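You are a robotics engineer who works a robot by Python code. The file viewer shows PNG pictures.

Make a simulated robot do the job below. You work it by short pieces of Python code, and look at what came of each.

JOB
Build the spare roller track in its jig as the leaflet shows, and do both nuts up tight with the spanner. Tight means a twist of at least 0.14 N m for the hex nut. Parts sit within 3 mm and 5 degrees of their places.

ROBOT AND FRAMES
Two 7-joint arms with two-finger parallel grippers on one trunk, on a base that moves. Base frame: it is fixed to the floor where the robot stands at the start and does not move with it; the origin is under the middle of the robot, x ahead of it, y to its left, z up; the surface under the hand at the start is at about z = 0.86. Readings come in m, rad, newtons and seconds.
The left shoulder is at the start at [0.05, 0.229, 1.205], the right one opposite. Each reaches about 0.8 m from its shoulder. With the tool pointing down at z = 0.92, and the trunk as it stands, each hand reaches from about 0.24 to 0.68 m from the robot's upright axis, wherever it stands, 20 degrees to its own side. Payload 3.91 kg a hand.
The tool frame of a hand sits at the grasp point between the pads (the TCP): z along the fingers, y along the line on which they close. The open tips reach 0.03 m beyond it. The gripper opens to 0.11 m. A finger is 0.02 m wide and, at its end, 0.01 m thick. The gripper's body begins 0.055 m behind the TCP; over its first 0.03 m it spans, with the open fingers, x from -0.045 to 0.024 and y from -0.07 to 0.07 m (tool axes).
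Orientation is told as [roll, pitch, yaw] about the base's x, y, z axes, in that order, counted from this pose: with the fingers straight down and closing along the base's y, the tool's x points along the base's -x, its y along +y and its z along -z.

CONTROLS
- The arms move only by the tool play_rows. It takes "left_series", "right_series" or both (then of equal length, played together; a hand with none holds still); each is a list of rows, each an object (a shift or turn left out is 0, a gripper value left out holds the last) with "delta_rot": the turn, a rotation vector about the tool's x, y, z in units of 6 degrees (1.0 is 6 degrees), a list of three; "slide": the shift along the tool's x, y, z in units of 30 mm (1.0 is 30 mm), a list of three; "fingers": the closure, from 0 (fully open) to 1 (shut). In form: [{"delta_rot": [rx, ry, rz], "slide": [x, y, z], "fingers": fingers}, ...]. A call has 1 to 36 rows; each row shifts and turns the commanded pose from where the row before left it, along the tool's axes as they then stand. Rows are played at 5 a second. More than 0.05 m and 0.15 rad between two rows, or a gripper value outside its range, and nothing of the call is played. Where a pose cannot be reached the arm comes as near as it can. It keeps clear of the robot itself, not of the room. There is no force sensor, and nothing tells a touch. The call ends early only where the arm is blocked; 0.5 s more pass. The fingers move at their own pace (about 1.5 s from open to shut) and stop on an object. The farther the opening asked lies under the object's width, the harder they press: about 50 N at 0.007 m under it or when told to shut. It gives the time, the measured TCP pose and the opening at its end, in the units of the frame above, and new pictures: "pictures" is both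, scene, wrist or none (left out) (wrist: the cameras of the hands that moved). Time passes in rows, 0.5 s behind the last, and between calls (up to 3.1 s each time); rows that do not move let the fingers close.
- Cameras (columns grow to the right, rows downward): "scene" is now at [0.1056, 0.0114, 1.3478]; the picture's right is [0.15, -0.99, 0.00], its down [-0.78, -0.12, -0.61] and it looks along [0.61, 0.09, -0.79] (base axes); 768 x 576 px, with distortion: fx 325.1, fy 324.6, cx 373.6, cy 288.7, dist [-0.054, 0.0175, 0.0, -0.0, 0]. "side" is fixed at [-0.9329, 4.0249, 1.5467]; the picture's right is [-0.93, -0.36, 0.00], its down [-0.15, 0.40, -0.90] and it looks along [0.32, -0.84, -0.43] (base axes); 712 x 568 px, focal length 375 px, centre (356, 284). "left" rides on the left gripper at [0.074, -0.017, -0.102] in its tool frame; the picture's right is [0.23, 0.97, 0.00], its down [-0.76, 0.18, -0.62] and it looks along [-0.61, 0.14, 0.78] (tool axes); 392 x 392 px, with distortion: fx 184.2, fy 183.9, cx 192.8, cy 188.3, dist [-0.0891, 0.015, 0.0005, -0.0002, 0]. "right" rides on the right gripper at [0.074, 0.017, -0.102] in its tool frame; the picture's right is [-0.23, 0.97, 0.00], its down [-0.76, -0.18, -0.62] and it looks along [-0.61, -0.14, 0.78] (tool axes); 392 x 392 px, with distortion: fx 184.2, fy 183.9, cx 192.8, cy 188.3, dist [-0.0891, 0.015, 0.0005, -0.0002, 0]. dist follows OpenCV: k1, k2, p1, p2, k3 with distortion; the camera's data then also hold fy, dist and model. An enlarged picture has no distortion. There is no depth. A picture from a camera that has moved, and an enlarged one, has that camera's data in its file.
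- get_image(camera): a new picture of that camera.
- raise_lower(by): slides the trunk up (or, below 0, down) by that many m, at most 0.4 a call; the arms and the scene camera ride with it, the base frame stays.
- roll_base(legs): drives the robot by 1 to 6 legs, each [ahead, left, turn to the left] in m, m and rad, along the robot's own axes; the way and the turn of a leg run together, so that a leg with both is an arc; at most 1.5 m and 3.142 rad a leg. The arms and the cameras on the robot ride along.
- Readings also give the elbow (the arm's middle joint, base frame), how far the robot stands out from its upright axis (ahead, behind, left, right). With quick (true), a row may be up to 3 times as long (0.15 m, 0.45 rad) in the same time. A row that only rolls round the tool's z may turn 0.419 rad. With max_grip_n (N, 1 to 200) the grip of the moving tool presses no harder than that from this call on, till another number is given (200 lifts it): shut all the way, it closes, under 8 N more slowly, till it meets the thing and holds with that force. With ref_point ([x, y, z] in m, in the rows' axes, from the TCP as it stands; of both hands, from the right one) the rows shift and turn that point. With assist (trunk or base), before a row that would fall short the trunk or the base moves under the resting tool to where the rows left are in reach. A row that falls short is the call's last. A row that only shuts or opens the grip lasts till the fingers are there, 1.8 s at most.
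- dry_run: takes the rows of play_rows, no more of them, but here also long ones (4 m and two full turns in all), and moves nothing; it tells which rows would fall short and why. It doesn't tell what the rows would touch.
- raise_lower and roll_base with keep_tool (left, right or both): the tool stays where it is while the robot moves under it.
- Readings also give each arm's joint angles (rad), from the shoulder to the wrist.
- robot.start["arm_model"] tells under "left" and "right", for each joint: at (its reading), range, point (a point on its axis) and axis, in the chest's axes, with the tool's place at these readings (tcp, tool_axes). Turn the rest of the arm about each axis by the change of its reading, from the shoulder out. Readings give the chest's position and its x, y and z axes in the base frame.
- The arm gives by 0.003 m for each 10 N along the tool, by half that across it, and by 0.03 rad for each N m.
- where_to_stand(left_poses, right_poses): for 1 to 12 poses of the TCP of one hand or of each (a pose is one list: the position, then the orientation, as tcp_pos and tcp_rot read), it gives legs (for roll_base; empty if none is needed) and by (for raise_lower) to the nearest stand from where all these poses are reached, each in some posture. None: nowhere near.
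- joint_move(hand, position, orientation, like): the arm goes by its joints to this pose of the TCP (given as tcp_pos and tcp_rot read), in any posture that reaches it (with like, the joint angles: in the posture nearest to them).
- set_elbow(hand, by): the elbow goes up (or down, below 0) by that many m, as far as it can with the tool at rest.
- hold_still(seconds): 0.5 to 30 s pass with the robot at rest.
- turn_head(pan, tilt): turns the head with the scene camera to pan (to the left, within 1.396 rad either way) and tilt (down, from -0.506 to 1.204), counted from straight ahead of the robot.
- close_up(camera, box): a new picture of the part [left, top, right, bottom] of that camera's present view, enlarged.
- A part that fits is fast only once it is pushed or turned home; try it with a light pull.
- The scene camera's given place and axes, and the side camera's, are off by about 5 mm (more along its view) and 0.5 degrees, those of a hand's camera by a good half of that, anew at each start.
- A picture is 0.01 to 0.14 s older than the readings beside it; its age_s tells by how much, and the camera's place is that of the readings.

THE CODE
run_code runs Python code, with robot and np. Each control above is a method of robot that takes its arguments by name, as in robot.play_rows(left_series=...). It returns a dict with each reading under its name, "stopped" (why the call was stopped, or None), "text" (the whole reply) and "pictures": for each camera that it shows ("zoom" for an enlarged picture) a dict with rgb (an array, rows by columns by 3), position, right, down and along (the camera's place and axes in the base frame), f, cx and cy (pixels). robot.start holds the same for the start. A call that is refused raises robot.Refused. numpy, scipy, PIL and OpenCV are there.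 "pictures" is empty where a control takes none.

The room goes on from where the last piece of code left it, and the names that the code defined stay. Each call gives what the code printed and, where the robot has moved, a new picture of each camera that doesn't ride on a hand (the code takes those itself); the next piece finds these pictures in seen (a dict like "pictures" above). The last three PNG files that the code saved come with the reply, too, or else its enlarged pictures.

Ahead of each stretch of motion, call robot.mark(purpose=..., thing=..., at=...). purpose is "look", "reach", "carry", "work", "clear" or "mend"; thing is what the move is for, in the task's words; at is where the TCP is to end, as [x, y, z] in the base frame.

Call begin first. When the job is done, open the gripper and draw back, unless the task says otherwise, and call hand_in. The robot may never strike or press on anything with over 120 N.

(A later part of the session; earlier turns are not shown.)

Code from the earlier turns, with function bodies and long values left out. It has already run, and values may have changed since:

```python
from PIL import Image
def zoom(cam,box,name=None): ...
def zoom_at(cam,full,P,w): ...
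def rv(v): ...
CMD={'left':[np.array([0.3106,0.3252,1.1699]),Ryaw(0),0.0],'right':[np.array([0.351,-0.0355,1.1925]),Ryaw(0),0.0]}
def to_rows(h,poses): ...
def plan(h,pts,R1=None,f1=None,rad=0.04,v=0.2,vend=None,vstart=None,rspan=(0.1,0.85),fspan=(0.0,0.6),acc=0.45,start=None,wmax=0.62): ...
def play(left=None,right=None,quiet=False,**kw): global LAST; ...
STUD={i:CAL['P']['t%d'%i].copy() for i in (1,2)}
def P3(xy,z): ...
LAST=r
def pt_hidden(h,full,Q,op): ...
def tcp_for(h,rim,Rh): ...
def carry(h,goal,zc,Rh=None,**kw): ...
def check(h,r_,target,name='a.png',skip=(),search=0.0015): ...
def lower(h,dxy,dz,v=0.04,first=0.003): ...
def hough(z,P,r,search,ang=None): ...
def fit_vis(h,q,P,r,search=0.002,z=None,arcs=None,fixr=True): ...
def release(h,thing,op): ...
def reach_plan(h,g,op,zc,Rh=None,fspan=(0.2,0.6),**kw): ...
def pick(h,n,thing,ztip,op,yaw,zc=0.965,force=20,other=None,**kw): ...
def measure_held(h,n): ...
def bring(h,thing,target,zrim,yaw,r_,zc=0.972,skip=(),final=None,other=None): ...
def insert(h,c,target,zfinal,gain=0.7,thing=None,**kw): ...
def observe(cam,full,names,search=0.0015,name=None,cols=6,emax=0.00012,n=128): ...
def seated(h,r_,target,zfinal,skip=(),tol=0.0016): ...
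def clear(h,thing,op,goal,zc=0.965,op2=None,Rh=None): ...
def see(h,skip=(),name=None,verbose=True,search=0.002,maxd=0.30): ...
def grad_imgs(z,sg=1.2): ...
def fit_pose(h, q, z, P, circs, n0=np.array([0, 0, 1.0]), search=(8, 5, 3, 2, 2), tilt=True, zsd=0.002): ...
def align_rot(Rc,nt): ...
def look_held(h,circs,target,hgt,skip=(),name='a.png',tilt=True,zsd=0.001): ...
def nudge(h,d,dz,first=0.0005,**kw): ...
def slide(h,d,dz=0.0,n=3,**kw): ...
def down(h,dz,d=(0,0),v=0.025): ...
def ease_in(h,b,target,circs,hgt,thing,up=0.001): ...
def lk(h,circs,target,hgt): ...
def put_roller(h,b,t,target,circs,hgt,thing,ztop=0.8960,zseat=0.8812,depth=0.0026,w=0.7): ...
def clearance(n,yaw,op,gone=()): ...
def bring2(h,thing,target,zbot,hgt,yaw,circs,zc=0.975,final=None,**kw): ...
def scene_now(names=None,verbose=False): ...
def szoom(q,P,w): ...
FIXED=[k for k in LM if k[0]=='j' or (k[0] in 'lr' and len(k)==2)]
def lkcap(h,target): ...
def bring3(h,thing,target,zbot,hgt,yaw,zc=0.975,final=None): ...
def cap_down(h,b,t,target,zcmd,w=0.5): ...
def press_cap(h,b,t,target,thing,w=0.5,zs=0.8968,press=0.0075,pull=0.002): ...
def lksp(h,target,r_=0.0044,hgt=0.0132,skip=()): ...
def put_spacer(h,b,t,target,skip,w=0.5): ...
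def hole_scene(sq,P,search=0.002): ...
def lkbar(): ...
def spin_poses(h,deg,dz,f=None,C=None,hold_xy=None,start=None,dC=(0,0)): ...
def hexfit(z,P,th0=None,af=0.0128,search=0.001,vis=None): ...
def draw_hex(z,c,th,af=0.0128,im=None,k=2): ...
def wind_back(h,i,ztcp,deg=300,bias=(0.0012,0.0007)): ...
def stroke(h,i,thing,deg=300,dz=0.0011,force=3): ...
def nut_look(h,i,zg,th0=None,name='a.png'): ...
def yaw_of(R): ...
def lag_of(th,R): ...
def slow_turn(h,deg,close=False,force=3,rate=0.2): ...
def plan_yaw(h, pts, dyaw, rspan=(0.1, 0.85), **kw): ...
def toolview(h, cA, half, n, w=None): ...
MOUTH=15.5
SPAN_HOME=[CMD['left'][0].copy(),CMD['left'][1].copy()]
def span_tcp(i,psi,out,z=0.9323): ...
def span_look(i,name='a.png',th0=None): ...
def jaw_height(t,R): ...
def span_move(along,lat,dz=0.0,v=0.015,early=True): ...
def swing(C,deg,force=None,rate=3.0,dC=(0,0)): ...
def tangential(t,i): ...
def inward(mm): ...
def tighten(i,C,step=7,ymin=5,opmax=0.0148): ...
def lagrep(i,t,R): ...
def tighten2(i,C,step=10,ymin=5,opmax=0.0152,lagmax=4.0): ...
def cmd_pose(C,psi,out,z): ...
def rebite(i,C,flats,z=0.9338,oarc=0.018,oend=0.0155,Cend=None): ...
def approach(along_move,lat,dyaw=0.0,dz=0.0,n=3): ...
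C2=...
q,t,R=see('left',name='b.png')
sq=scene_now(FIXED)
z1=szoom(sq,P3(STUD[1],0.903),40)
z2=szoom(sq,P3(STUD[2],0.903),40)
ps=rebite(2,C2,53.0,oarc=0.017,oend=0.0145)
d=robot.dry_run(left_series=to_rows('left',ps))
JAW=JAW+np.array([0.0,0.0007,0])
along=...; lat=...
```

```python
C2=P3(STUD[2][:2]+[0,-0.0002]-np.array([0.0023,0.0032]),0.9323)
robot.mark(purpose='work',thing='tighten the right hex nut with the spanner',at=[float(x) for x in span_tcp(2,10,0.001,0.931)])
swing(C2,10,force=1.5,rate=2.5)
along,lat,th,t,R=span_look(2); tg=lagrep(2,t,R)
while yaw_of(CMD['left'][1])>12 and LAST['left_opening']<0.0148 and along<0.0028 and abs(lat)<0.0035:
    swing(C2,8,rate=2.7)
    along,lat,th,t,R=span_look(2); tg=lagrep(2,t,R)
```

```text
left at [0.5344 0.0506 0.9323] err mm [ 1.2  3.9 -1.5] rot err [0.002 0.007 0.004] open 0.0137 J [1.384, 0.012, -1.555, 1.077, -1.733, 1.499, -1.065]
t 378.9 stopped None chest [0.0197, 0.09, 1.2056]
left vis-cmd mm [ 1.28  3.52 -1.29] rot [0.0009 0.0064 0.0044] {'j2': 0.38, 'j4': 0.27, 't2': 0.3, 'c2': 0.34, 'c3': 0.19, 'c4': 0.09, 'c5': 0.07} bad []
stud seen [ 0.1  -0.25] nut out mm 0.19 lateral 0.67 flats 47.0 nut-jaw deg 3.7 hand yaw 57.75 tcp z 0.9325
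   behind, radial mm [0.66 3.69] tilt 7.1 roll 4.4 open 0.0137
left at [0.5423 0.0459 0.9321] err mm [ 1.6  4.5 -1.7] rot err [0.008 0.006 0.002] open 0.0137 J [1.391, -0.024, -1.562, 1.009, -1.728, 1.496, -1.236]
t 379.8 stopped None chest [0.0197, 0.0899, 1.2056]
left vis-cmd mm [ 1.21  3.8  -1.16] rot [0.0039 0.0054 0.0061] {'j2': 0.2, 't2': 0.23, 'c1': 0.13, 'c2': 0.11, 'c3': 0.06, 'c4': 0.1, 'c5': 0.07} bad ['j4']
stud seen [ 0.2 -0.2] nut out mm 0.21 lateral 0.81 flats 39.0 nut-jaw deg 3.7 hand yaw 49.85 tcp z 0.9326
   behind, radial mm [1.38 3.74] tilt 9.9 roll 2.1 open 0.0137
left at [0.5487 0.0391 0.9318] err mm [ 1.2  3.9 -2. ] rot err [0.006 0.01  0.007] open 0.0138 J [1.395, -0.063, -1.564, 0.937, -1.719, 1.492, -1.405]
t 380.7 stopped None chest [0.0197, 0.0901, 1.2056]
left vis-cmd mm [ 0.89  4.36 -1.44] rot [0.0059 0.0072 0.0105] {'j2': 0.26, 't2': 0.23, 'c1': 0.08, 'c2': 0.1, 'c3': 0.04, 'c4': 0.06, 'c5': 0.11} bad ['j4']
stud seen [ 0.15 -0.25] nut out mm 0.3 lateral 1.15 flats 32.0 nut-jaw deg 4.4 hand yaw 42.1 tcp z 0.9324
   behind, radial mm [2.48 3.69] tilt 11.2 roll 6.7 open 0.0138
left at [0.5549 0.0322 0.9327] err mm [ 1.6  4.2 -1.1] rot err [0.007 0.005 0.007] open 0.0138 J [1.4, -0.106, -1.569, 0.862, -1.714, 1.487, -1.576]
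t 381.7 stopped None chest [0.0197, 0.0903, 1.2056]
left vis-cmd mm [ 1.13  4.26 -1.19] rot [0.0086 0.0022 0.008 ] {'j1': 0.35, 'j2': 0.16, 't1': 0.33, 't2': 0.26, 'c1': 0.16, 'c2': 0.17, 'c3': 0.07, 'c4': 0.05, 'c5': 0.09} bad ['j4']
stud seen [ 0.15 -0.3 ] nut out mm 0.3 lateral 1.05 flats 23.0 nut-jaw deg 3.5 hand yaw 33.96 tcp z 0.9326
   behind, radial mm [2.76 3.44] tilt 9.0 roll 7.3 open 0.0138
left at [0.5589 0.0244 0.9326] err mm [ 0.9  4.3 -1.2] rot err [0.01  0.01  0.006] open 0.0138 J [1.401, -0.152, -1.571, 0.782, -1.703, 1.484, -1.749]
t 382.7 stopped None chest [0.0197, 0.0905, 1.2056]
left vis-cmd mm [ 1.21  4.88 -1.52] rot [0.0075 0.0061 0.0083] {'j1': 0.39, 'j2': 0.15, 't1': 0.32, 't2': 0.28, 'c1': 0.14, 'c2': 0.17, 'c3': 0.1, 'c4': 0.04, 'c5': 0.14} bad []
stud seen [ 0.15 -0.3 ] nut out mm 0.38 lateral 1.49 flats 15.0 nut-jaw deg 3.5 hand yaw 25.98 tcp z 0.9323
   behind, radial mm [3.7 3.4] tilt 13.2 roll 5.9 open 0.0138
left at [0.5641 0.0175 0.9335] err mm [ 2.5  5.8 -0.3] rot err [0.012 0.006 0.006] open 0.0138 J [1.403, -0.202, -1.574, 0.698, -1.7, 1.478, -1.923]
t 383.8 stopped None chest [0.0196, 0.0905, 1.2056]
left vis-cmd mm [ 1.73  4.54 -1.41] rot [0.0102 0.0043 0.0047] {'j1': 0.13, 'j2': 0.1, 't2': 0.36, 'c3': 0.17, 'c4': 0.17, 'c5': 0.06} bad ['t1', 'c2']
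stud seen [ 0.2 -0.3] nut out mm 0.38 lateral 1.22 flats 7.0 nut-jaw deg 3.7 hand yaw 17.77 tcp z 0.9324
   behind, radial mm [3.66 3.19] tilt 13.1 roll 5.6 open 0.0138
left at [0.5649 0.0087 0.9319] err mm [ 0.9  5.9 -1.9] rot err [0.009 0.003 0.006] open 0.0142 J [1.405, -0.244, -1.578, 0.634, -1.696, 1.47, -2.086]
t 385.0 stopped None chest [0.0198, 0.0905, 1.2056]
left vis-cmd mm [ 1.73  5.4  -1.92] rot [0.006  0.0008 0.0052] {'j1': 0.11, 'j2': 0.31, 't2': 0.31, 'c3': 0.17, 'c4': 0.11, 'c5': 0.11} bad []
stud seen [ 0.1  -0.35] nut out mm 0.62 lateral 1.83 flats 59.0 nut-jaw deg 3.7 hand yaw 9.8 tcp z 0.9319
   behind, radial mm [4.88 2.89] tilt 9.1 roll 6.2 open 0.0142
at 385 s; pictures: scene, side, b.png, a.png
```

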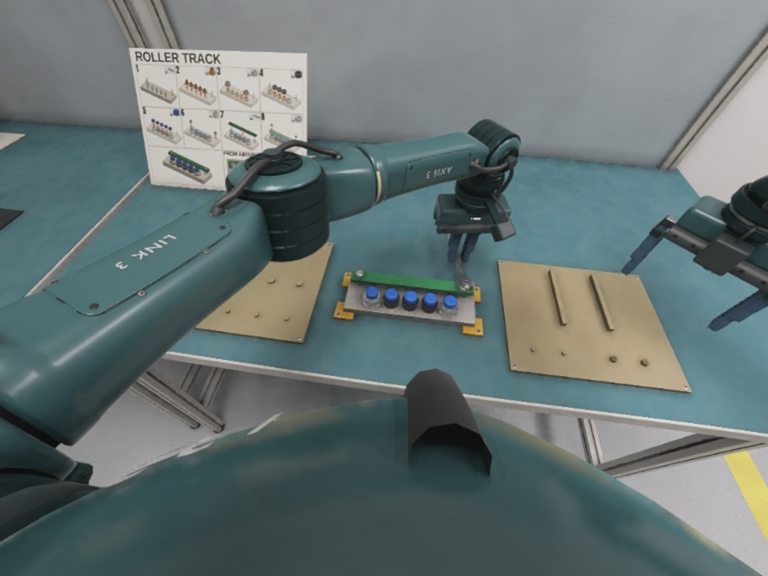

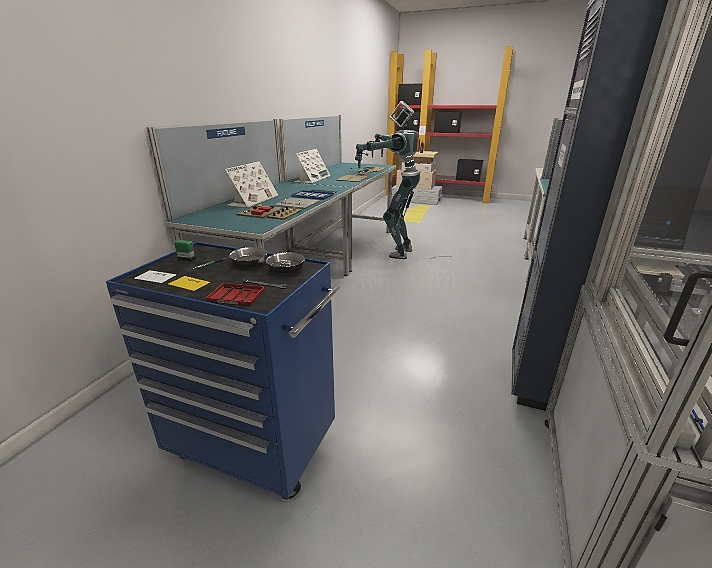

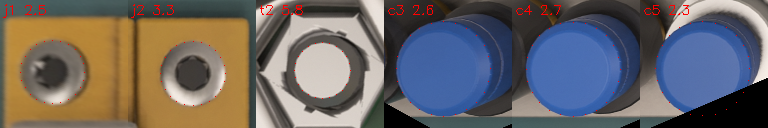

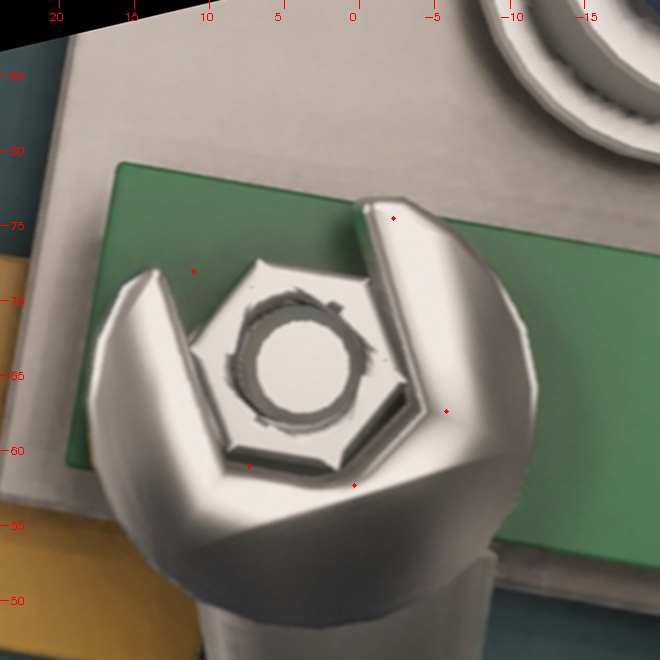

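```python
def swing2(C,deg,roll,force=None,n=3):
    t0,R0_,f=CMD['left']; ps=[]
    for k in range(1,n+1):
        Rk=rv([0,0,-np.radians(deg)*k/n]); ps.append((C+Rk@(t0-C),rv([0,0,-np.radians(roll)*k/n])@Rk@R0_,f))
    return play(left=ps,**({'max_grip_n':force} if force else {}))
swing2(C2,5,4,force=10,n=4)
along,lat,th,t,R=span_look(2); tg=lagrep(2,t,R)
am=robot.start['arm_model']['left']; print(np.array(am['point'])[4:],am['tcp'],am['range'])
```

```text
left at [0.5665 0.0016 0.932 ] err mm [ 1.6  4.5 -1.8] rot err [0.008 0.006 0.014] open 0.0146 J [1.407, -0.283, -1.58, 0.569, -1.689, 1.47, -2.26]
t 386.3 stopped None chest [0.02, 0.0902, 1.2056]
left vis-cmd mm [ 2.39  5.   -1.86] rot [0.0076 0.0033 0.0151] {'j2': 0.22, 't2': 0.35, 'c3': 0.1, 'c4': 0.03} bad []
stud seen [ 0.15 -0.3 ] nut out mm 1.5 lateral 5.18 flats 52.0 nut-jaw deg 5.1 hand yaw 1.37 tcp z 0.9319
   behind, radial mm [4.64 3.02] tilt 8.6 roll 14.2 open 0.0146
[[0.1547 0.4569 0.152 ]
 [0.3106 0.3254 0.1552]
 [0.3106 0.3254 0.1002]] [0.3106, 0.3254, -0.0348] [[-1.15192, 2.96706], [-0.40143, 2.56563], [-2.56563, 2.56563], [0.03491, 2.51327], [-2.86234, 2.86234], [-2.00713, 2.00713], [-3.00197, 3.00197]]
at 386 s; pictures: scene, side, b.png, a.png
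```

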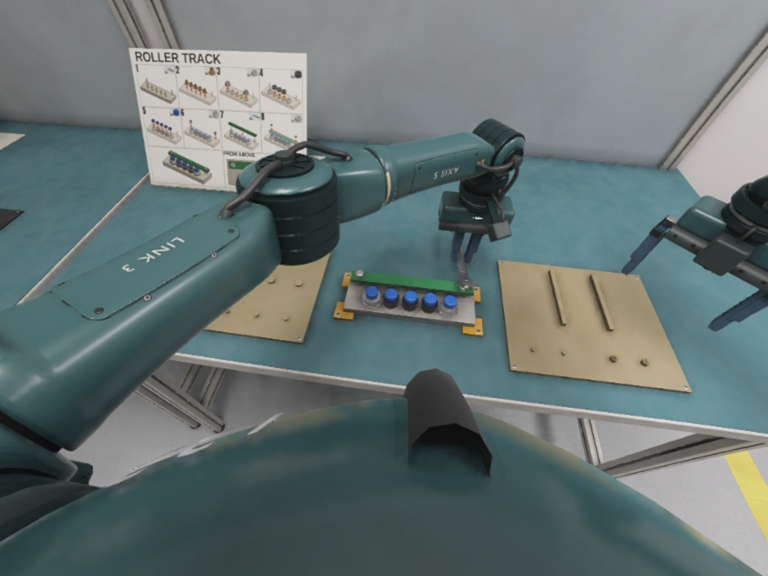

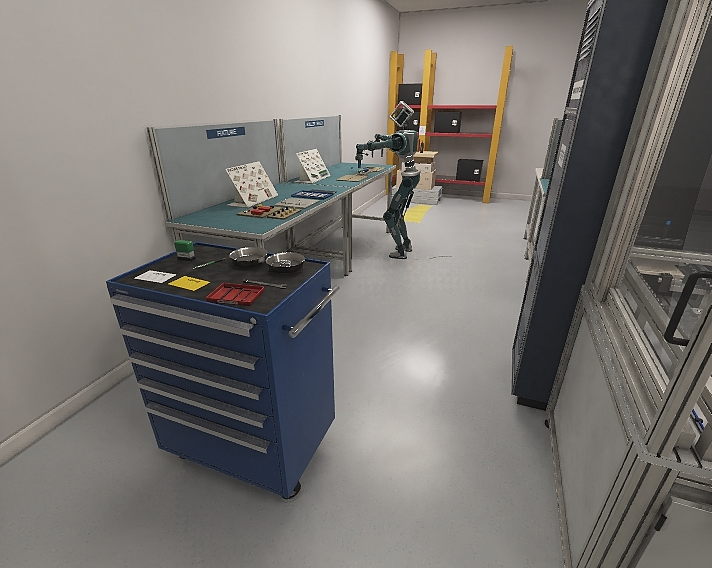

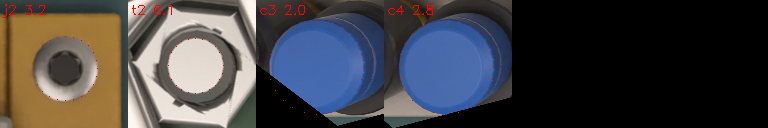

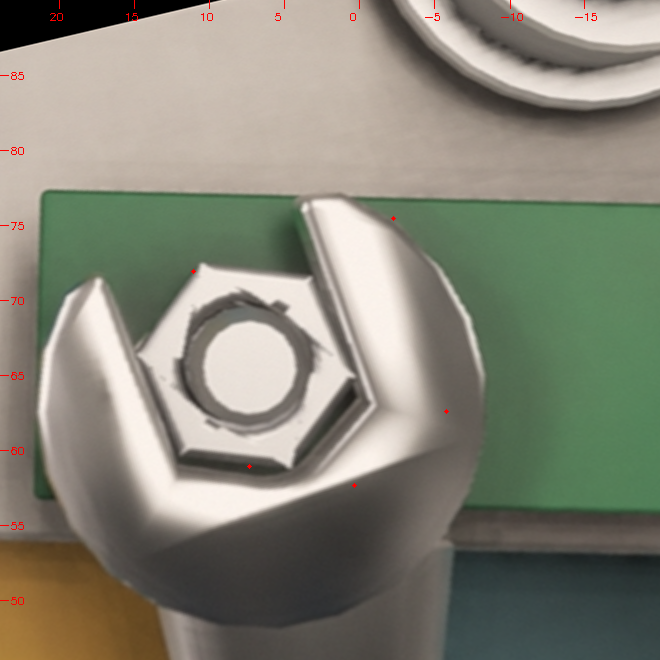

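```python
print(SPAN_HOME)
robot.mark(purpose='clear',thing='ease the spanner off the tight right hex nut',at=[float(x) for x in span_tcp(2,6.5,0.017,0.934)])
swing2(C2,-2.3,-4,force=20,n=3)
along,lat,th,t,R=span_look(2); tg=lagrep(2,t,R)
```

```text
[array([0.551, 0.405, 0.9  ]), array([[-9.54749892e-16,  1.00000000e+00,  0.00000000e+00],
       [ 1.00000000e+00,  1.02076680e-15,  0.00000000e+00],
       [ 0.00000000e+00,  0.00000000e+00, -1.00000000e+00]])]
left at [0.5678 0.0035 0.9334] err mm [ 3.3  3.8 -0.4] rot err [ 0.001 -0.001 -0.009] open 0.0133 J [1.407, -0.267, -1.578, 0.597, -1.691, 1.463, -2.161]
t 387.1 stopped None chest [0.0209, 0.0908, 1.2047]
left vis-cmd mm [ 2.99  2.97 -1.09] rot [ 0.0004 -0.0028 -0.0089] {'j1': 0.16, 'j2': 0.23, 't2': 0.29, 'c3': 0.18, 'c4': 0.11, 'c5': 0.18} bad []
stud seen [ 0.1 -0.3] nut out mm 0.98 lateral -0.19 flats 52.0 nut-jaw deg 0.2 hand yaw 6.29 tcp z 0.9327
   behind, radial mm [2.53 3.37] tilt 1.0 roll -8.7 open 0.0133
at 387 s; pictures: scene, side, b.png, a.png
```

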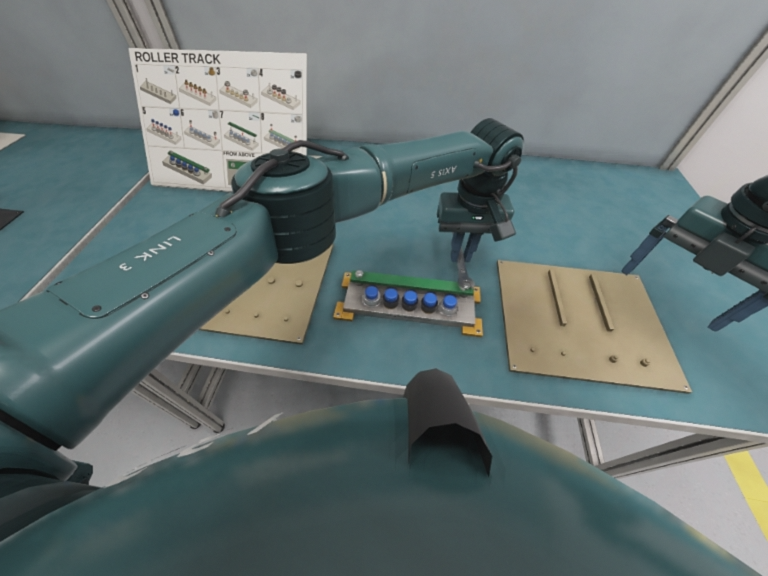

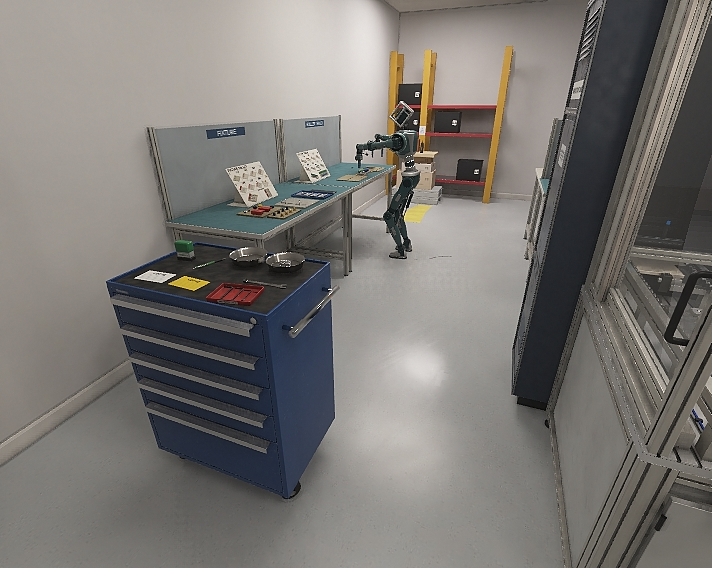

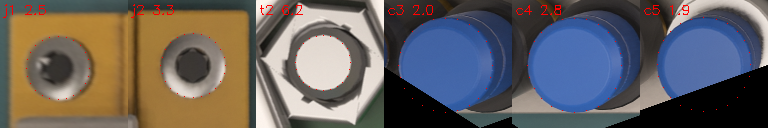

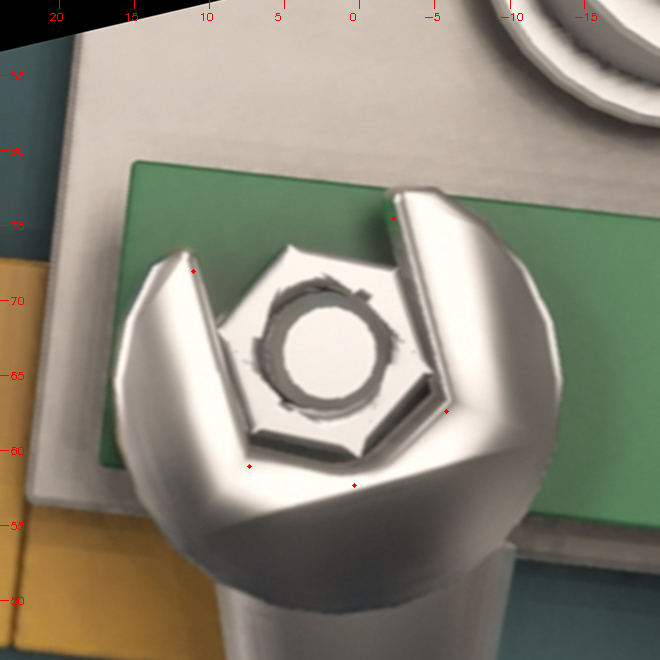

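```python
t0,R0_,f=CMD['left']; psi=yaw_of(R0_); mu=np.radians(psi+180+MOUTH); u=np.array([np.cos(mu),np.sin(mu),0])
home=SPAN_HOME[0]+np.array([0,-0.0028,0.0003])
p1=t0-u*0.02; p2=P3((t0-u*0.022)[:2]+[0,0.015],0.965); p3=P3(home[:2],0.962)
ps=plan_yaw('left',[p1,p2,p3,home],270-psi,rspan=(0.07,0.88),rad=0.02,v=0.14,vstart=(0.012,0.03),vend=(0.012,0.025),wmax=0.73)
print(len(ps))
for p,Q,_ in ps[:8]+ps[-8:]: print(p.round(4),round(yaw_of(Q),1))
sv=list(CMD['left'])
rows=to_rows('left',ps[:36]); d=robot.dry_run(left_series=rows); print(d['text'][:400])
sub=ps[:8]+ps[8:-8:2]+ps[-8:]; print(len(sub))
d=robot.dry_run(left_series=to_rows('left',sub[:36])); print(d['text'][:400])
```

```text
40
[0.5689 0.0015 0.9338] 6.8
[0.5742 0.0039 0.9343] 6.8
[0.5826 0.0111 0.9421] 6.8
[0.5842 0.0248 0.9603] 12.0
[0.5832 0.0422 0.9648] 20.3
[0.5818 0.0579 0.9647] 28.5
[0.5805 0.072  0.9646] 36.8
[0.5794 0.085  0.9645] 45.0
[0.5552 0.3557 0.9624] -109.0
[0.5537 0.372  0.9622] -100.8
[0.552  0.3914 0.9607] -92.5
[0.551  0.4022 0.9392] -90.0
[0.551  0.4022 0.9165] -90.0
[0.551  0.4022 0.9089] -90.0
[0.551  0.4022 0.904 ] -90.0
[0.551  0.4022 0.9003] -90.0
every row is in reach
28
every row is in reach
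at 387 s; pictures: scene, side
```

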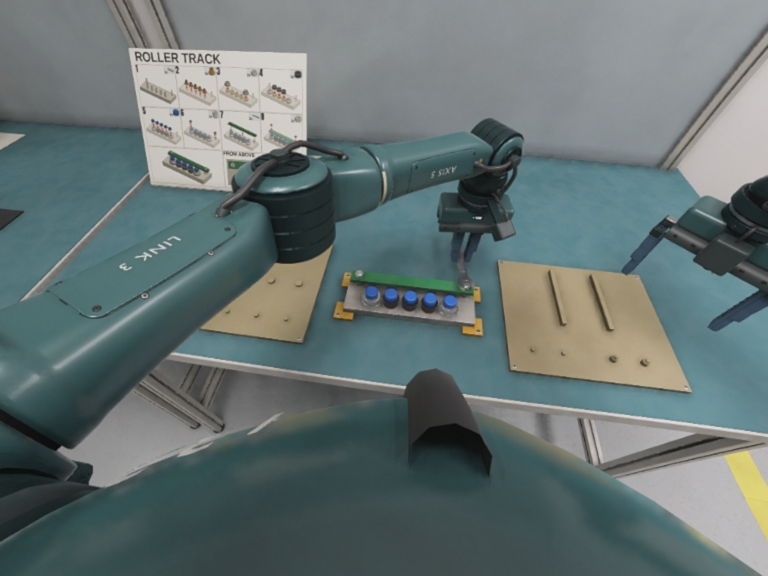

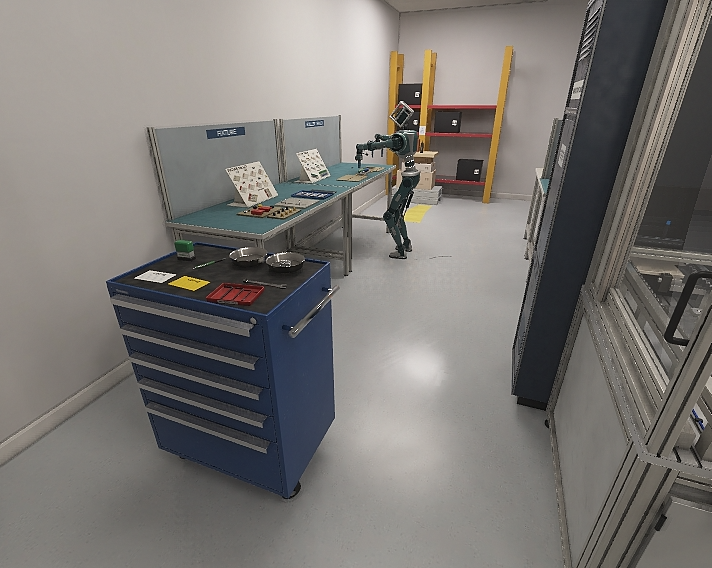

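```python
p1=t0-u*0.024; p2=P3((t0-u*0.024)[:2]+[0,0.012],0.965)
ps=plan_yaw('left',[p1,p2,p3,P3(home[:2],0.912)],270-psi,rspan=(0.075,0.89),rad=0.012,v=0.15,vstart=(0.012,0.035),wmax=0.74)
print(len(ps))
for p,Q,_ in ps[:6]+ps[-5:]: print(p.round(4),round(yaw_of(Q),1))
sub=ps[:8]+ps[8:-8:2]+ps[-8:]
d=robot.dry_run(left_series=to_rows('left',sub[:36])); print(d['text'][:300])
print(max(np.linalg.norm(r_['delta_rot']) for r_ in to_rows('left',ps))*np.radians(6))
```

```text
37
[0.5697 0.0018 0.9338] 6.8
[0.5766 0.0047 0.9338] 6.8
[0.5867 0.0135 0.9459] 6.8
[0.5862 0.0256 0.9637] 14.3
[0.5846 0.0432 0.9648] 22.7
[0.5832 0.0586 0.9647] 31.2
[0.5543 0.3667 0.9623] -101.6
[0.5525 0.3863 0.9621] -93.1
[0.551  0.4022 0.9466] -90.0
[0.551  0.4022 0.9209] -90.0
[0.551  0.4022 0.912 ] -90.0
every row is in reach
0.14693563311636662
at 387 s; pictures: scene, side
```

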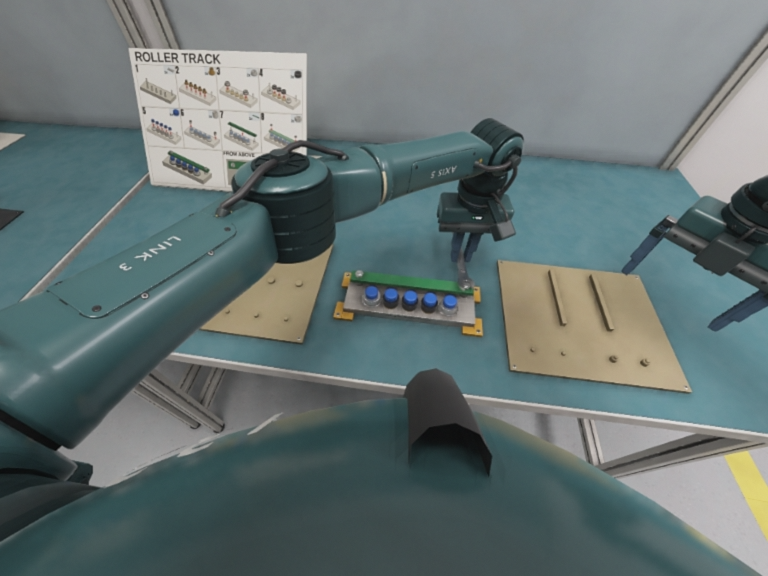

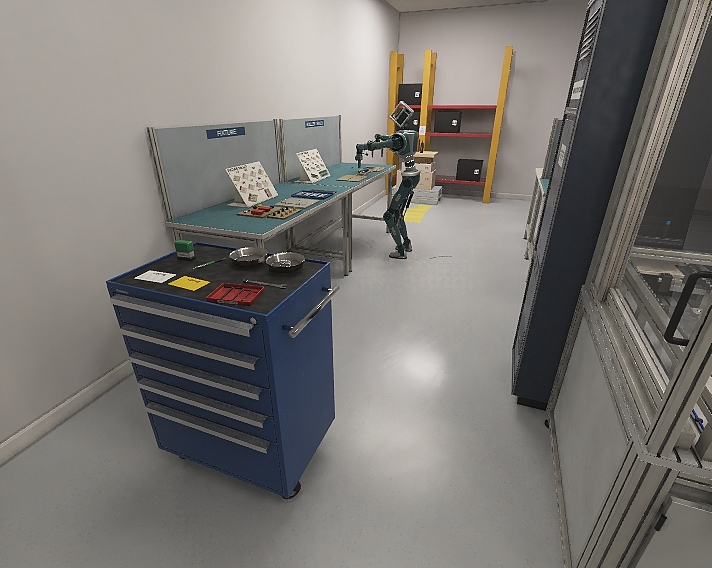

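```python
robot.mark(purpose='carry',thing='spanner back to its place on the left tray',at=[float(x) for x in home])
play(left=ps[:36])
sq=scene_now(FIXED)
z1=szoom(sq,P3(home[:2],0.885),150); Image.fromarray(z1['rgb']).save('c.png')
p=robot.get_image(camera='left')['pictures']['left']; Image.fromarray(p['rgb']).save('a.png')
```

```text
left at [0.5529 0.4051 0.9196] err mm [ 1.9  2.9 -1.3] rot err [0.003 0.001 0.003] open 0.0132 J [1.222, 0.827, -1.333, 1.361, -1.799, 1.501, 2.087]
t 394.7 stopped None chest [0.0207, 0.0903, 1.2066]
at 395 s; pictures: scene, side, c.png, a.png
```

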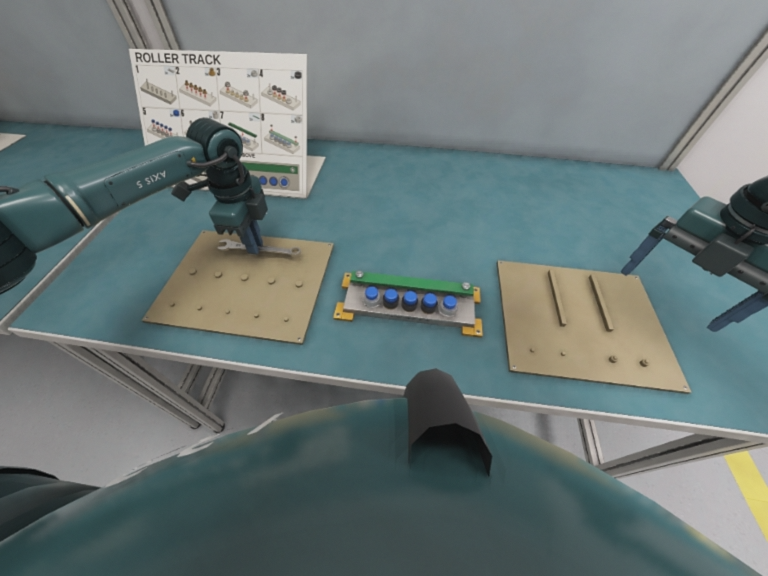

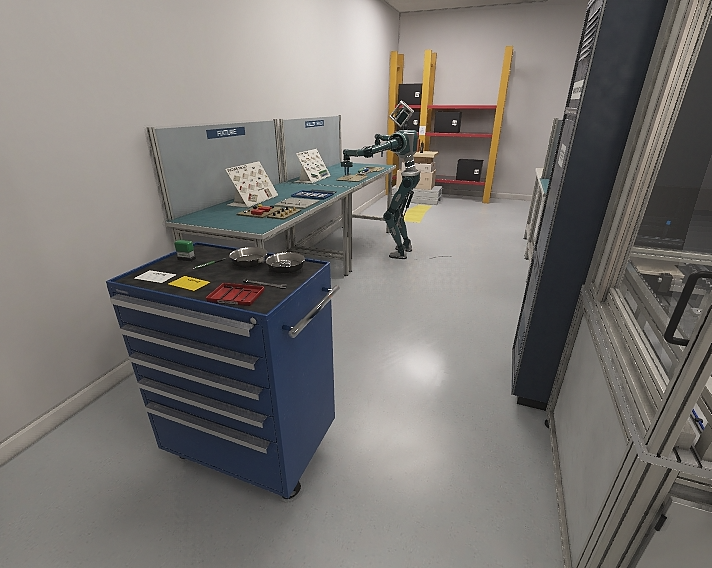

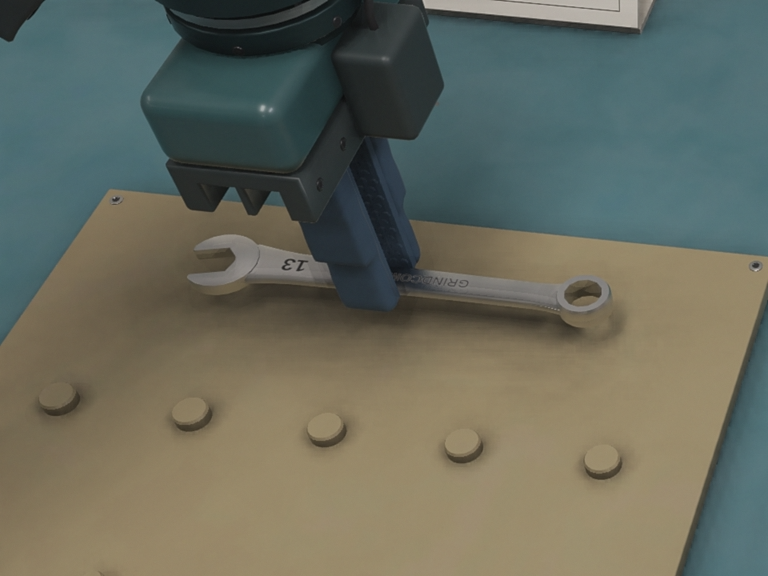

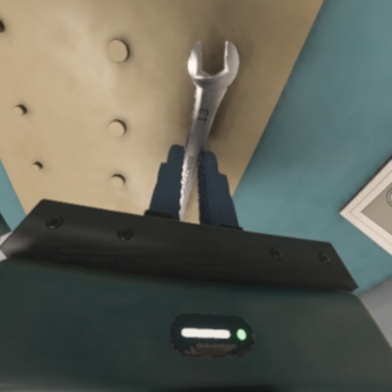

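```python
play(left=plan('left',[home+[-0.001,-0.002,0.0002]],v=0.05,vend=(0.008,0.02)))
z1=szoom(scene_now(FIXED),P3(home[:2],0.875),150); Image.fromarray(z1['rgb']).save('c.png')
```

```text
left at [0.5524 0.4026 0.9005] err mm [2.4 2.4 0. ] rot err [ 0.003 -0.001  0.003] open 0.0132 J [1.19, 0.815, -1.34, 1.344, -1.815, 1.463, 2.086]
t 395.8 stopped None chest [0.0205, 0.0902, 1.2067]
at 396 s; pictures: scene, side, c.png
```

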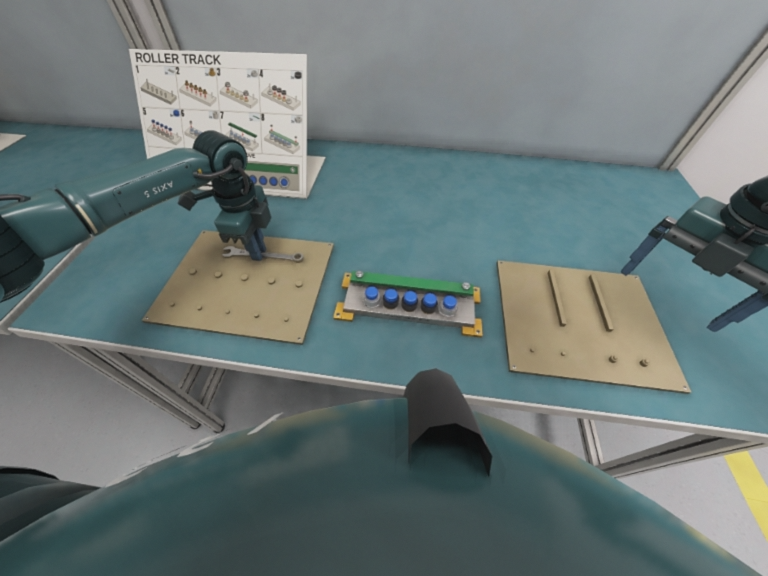

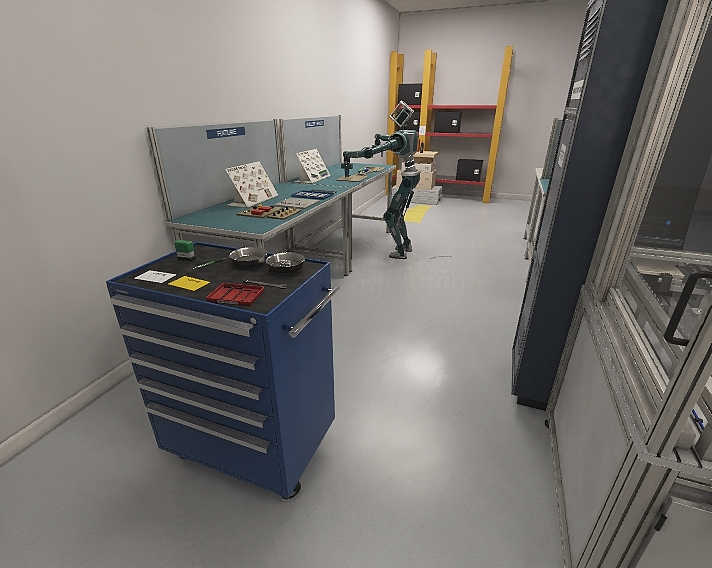

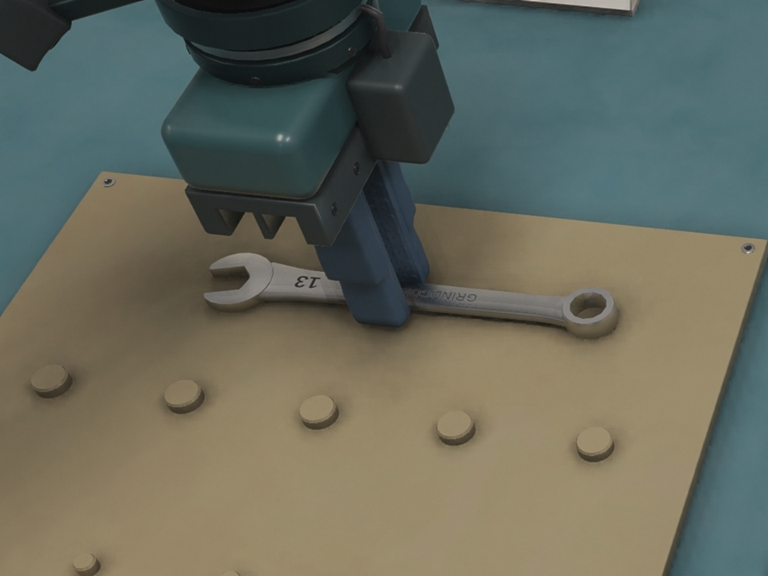

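```python
clear('left','spanner',0.03,np.array([0.45,0.42,1.02]),zc=0.98,op2=0.11)
sq=scene_now(FIXED)
z1=szoom(sq,P3(home[:2],0.875),150); Image.fromarray(z1['rgb']).save('c.png')
z2=szoom(sq,np.array([0.475,0.089,0.885]),170); Image.fromarray(z2['rgb']).save('a.png')
z3=zoom('scene',[125,45,315,200]); Image.fromarray(z3['rgb']).save('b.png')
for i in (1,2):
    z=szoom(sq,P3(STUD[i],0.903),40); c,th,sc=hexfit(z,P3(STUD[i],0.9058),af=0.013); print(i,((c-STUD[i])[:2]*1000).round(2),th,round(float(sc),2))
```

```text
left at [0.4514 0.4221 1.0167] err mm [ 1.4  2.1 -3.3] rot err [0.002 0.003 0.003] open 0.1101 J [1.29, 1.155, -1.222, 1.864, -1.653, 1.693, 2.258]
t 398.1 stopped None chest [0.0209, 0.0903, 1.2066]
1 [ 0.15 -0.7 ] 14.0 3.68
2 [ 0.2 -0.5] 55.0 3.88
at 398 s; pictures: scene, side, c.png, a.png, b.png
```

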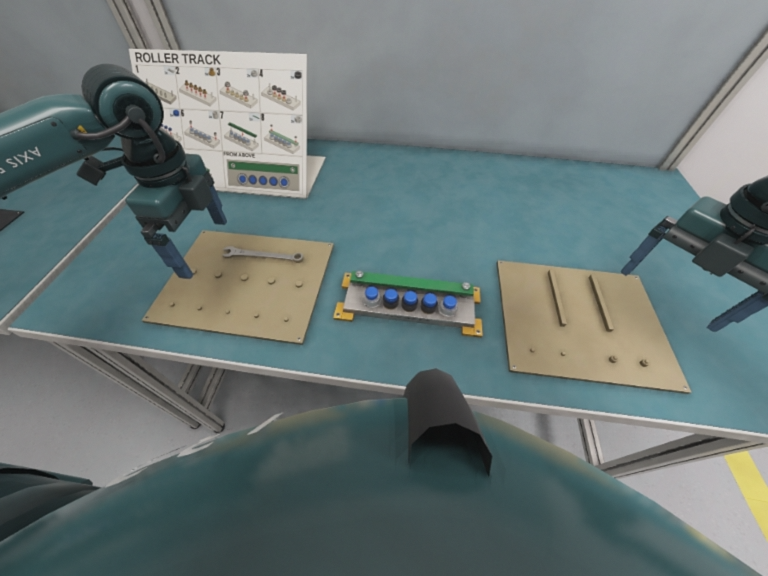

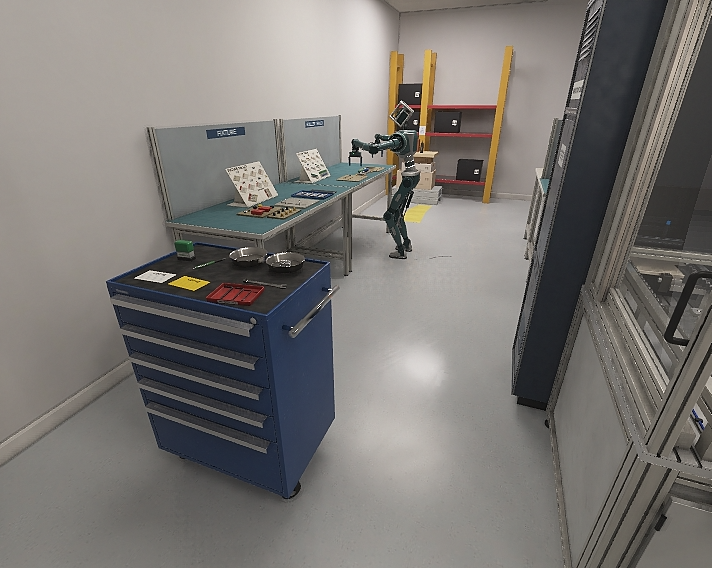

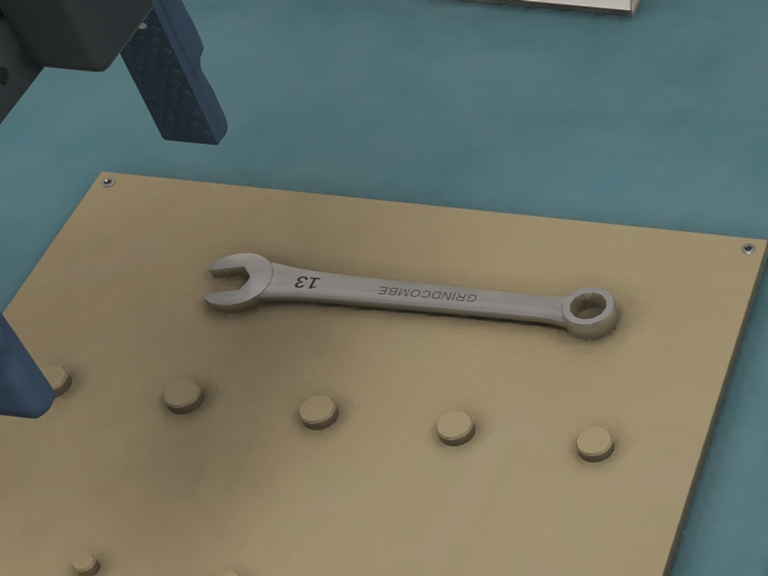

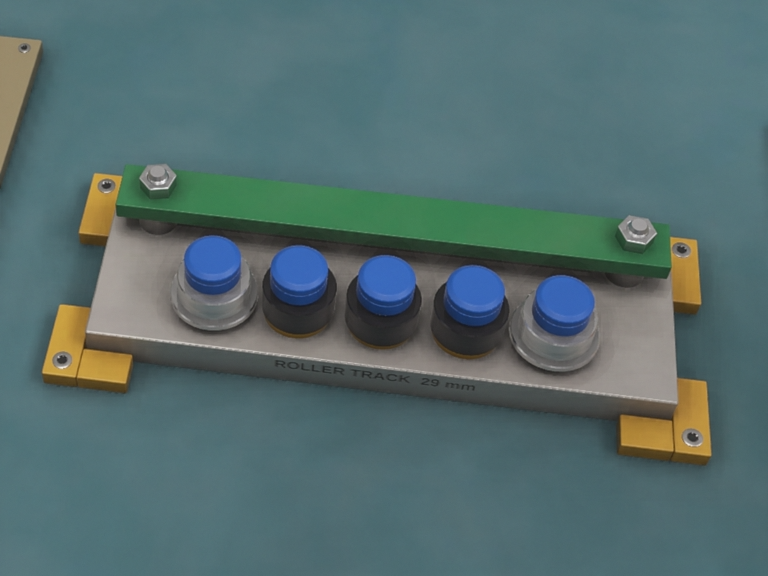

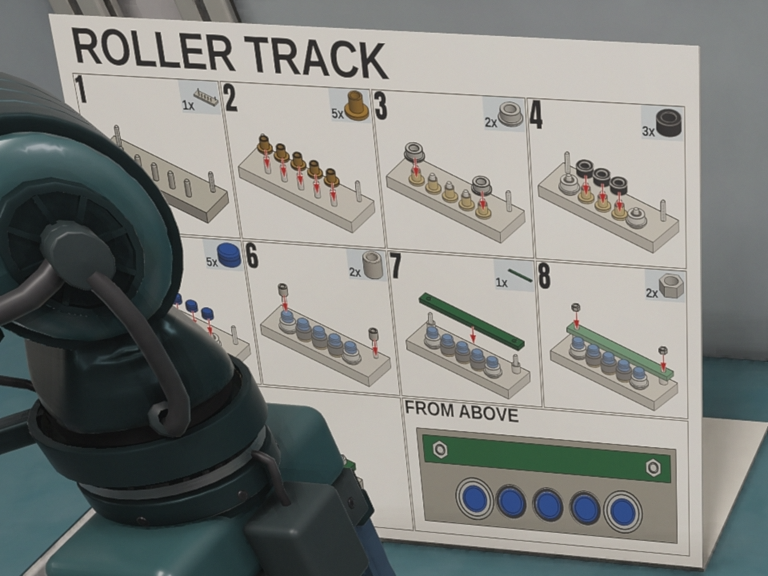

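Request:
hand_in()

```text
Handed in.
```

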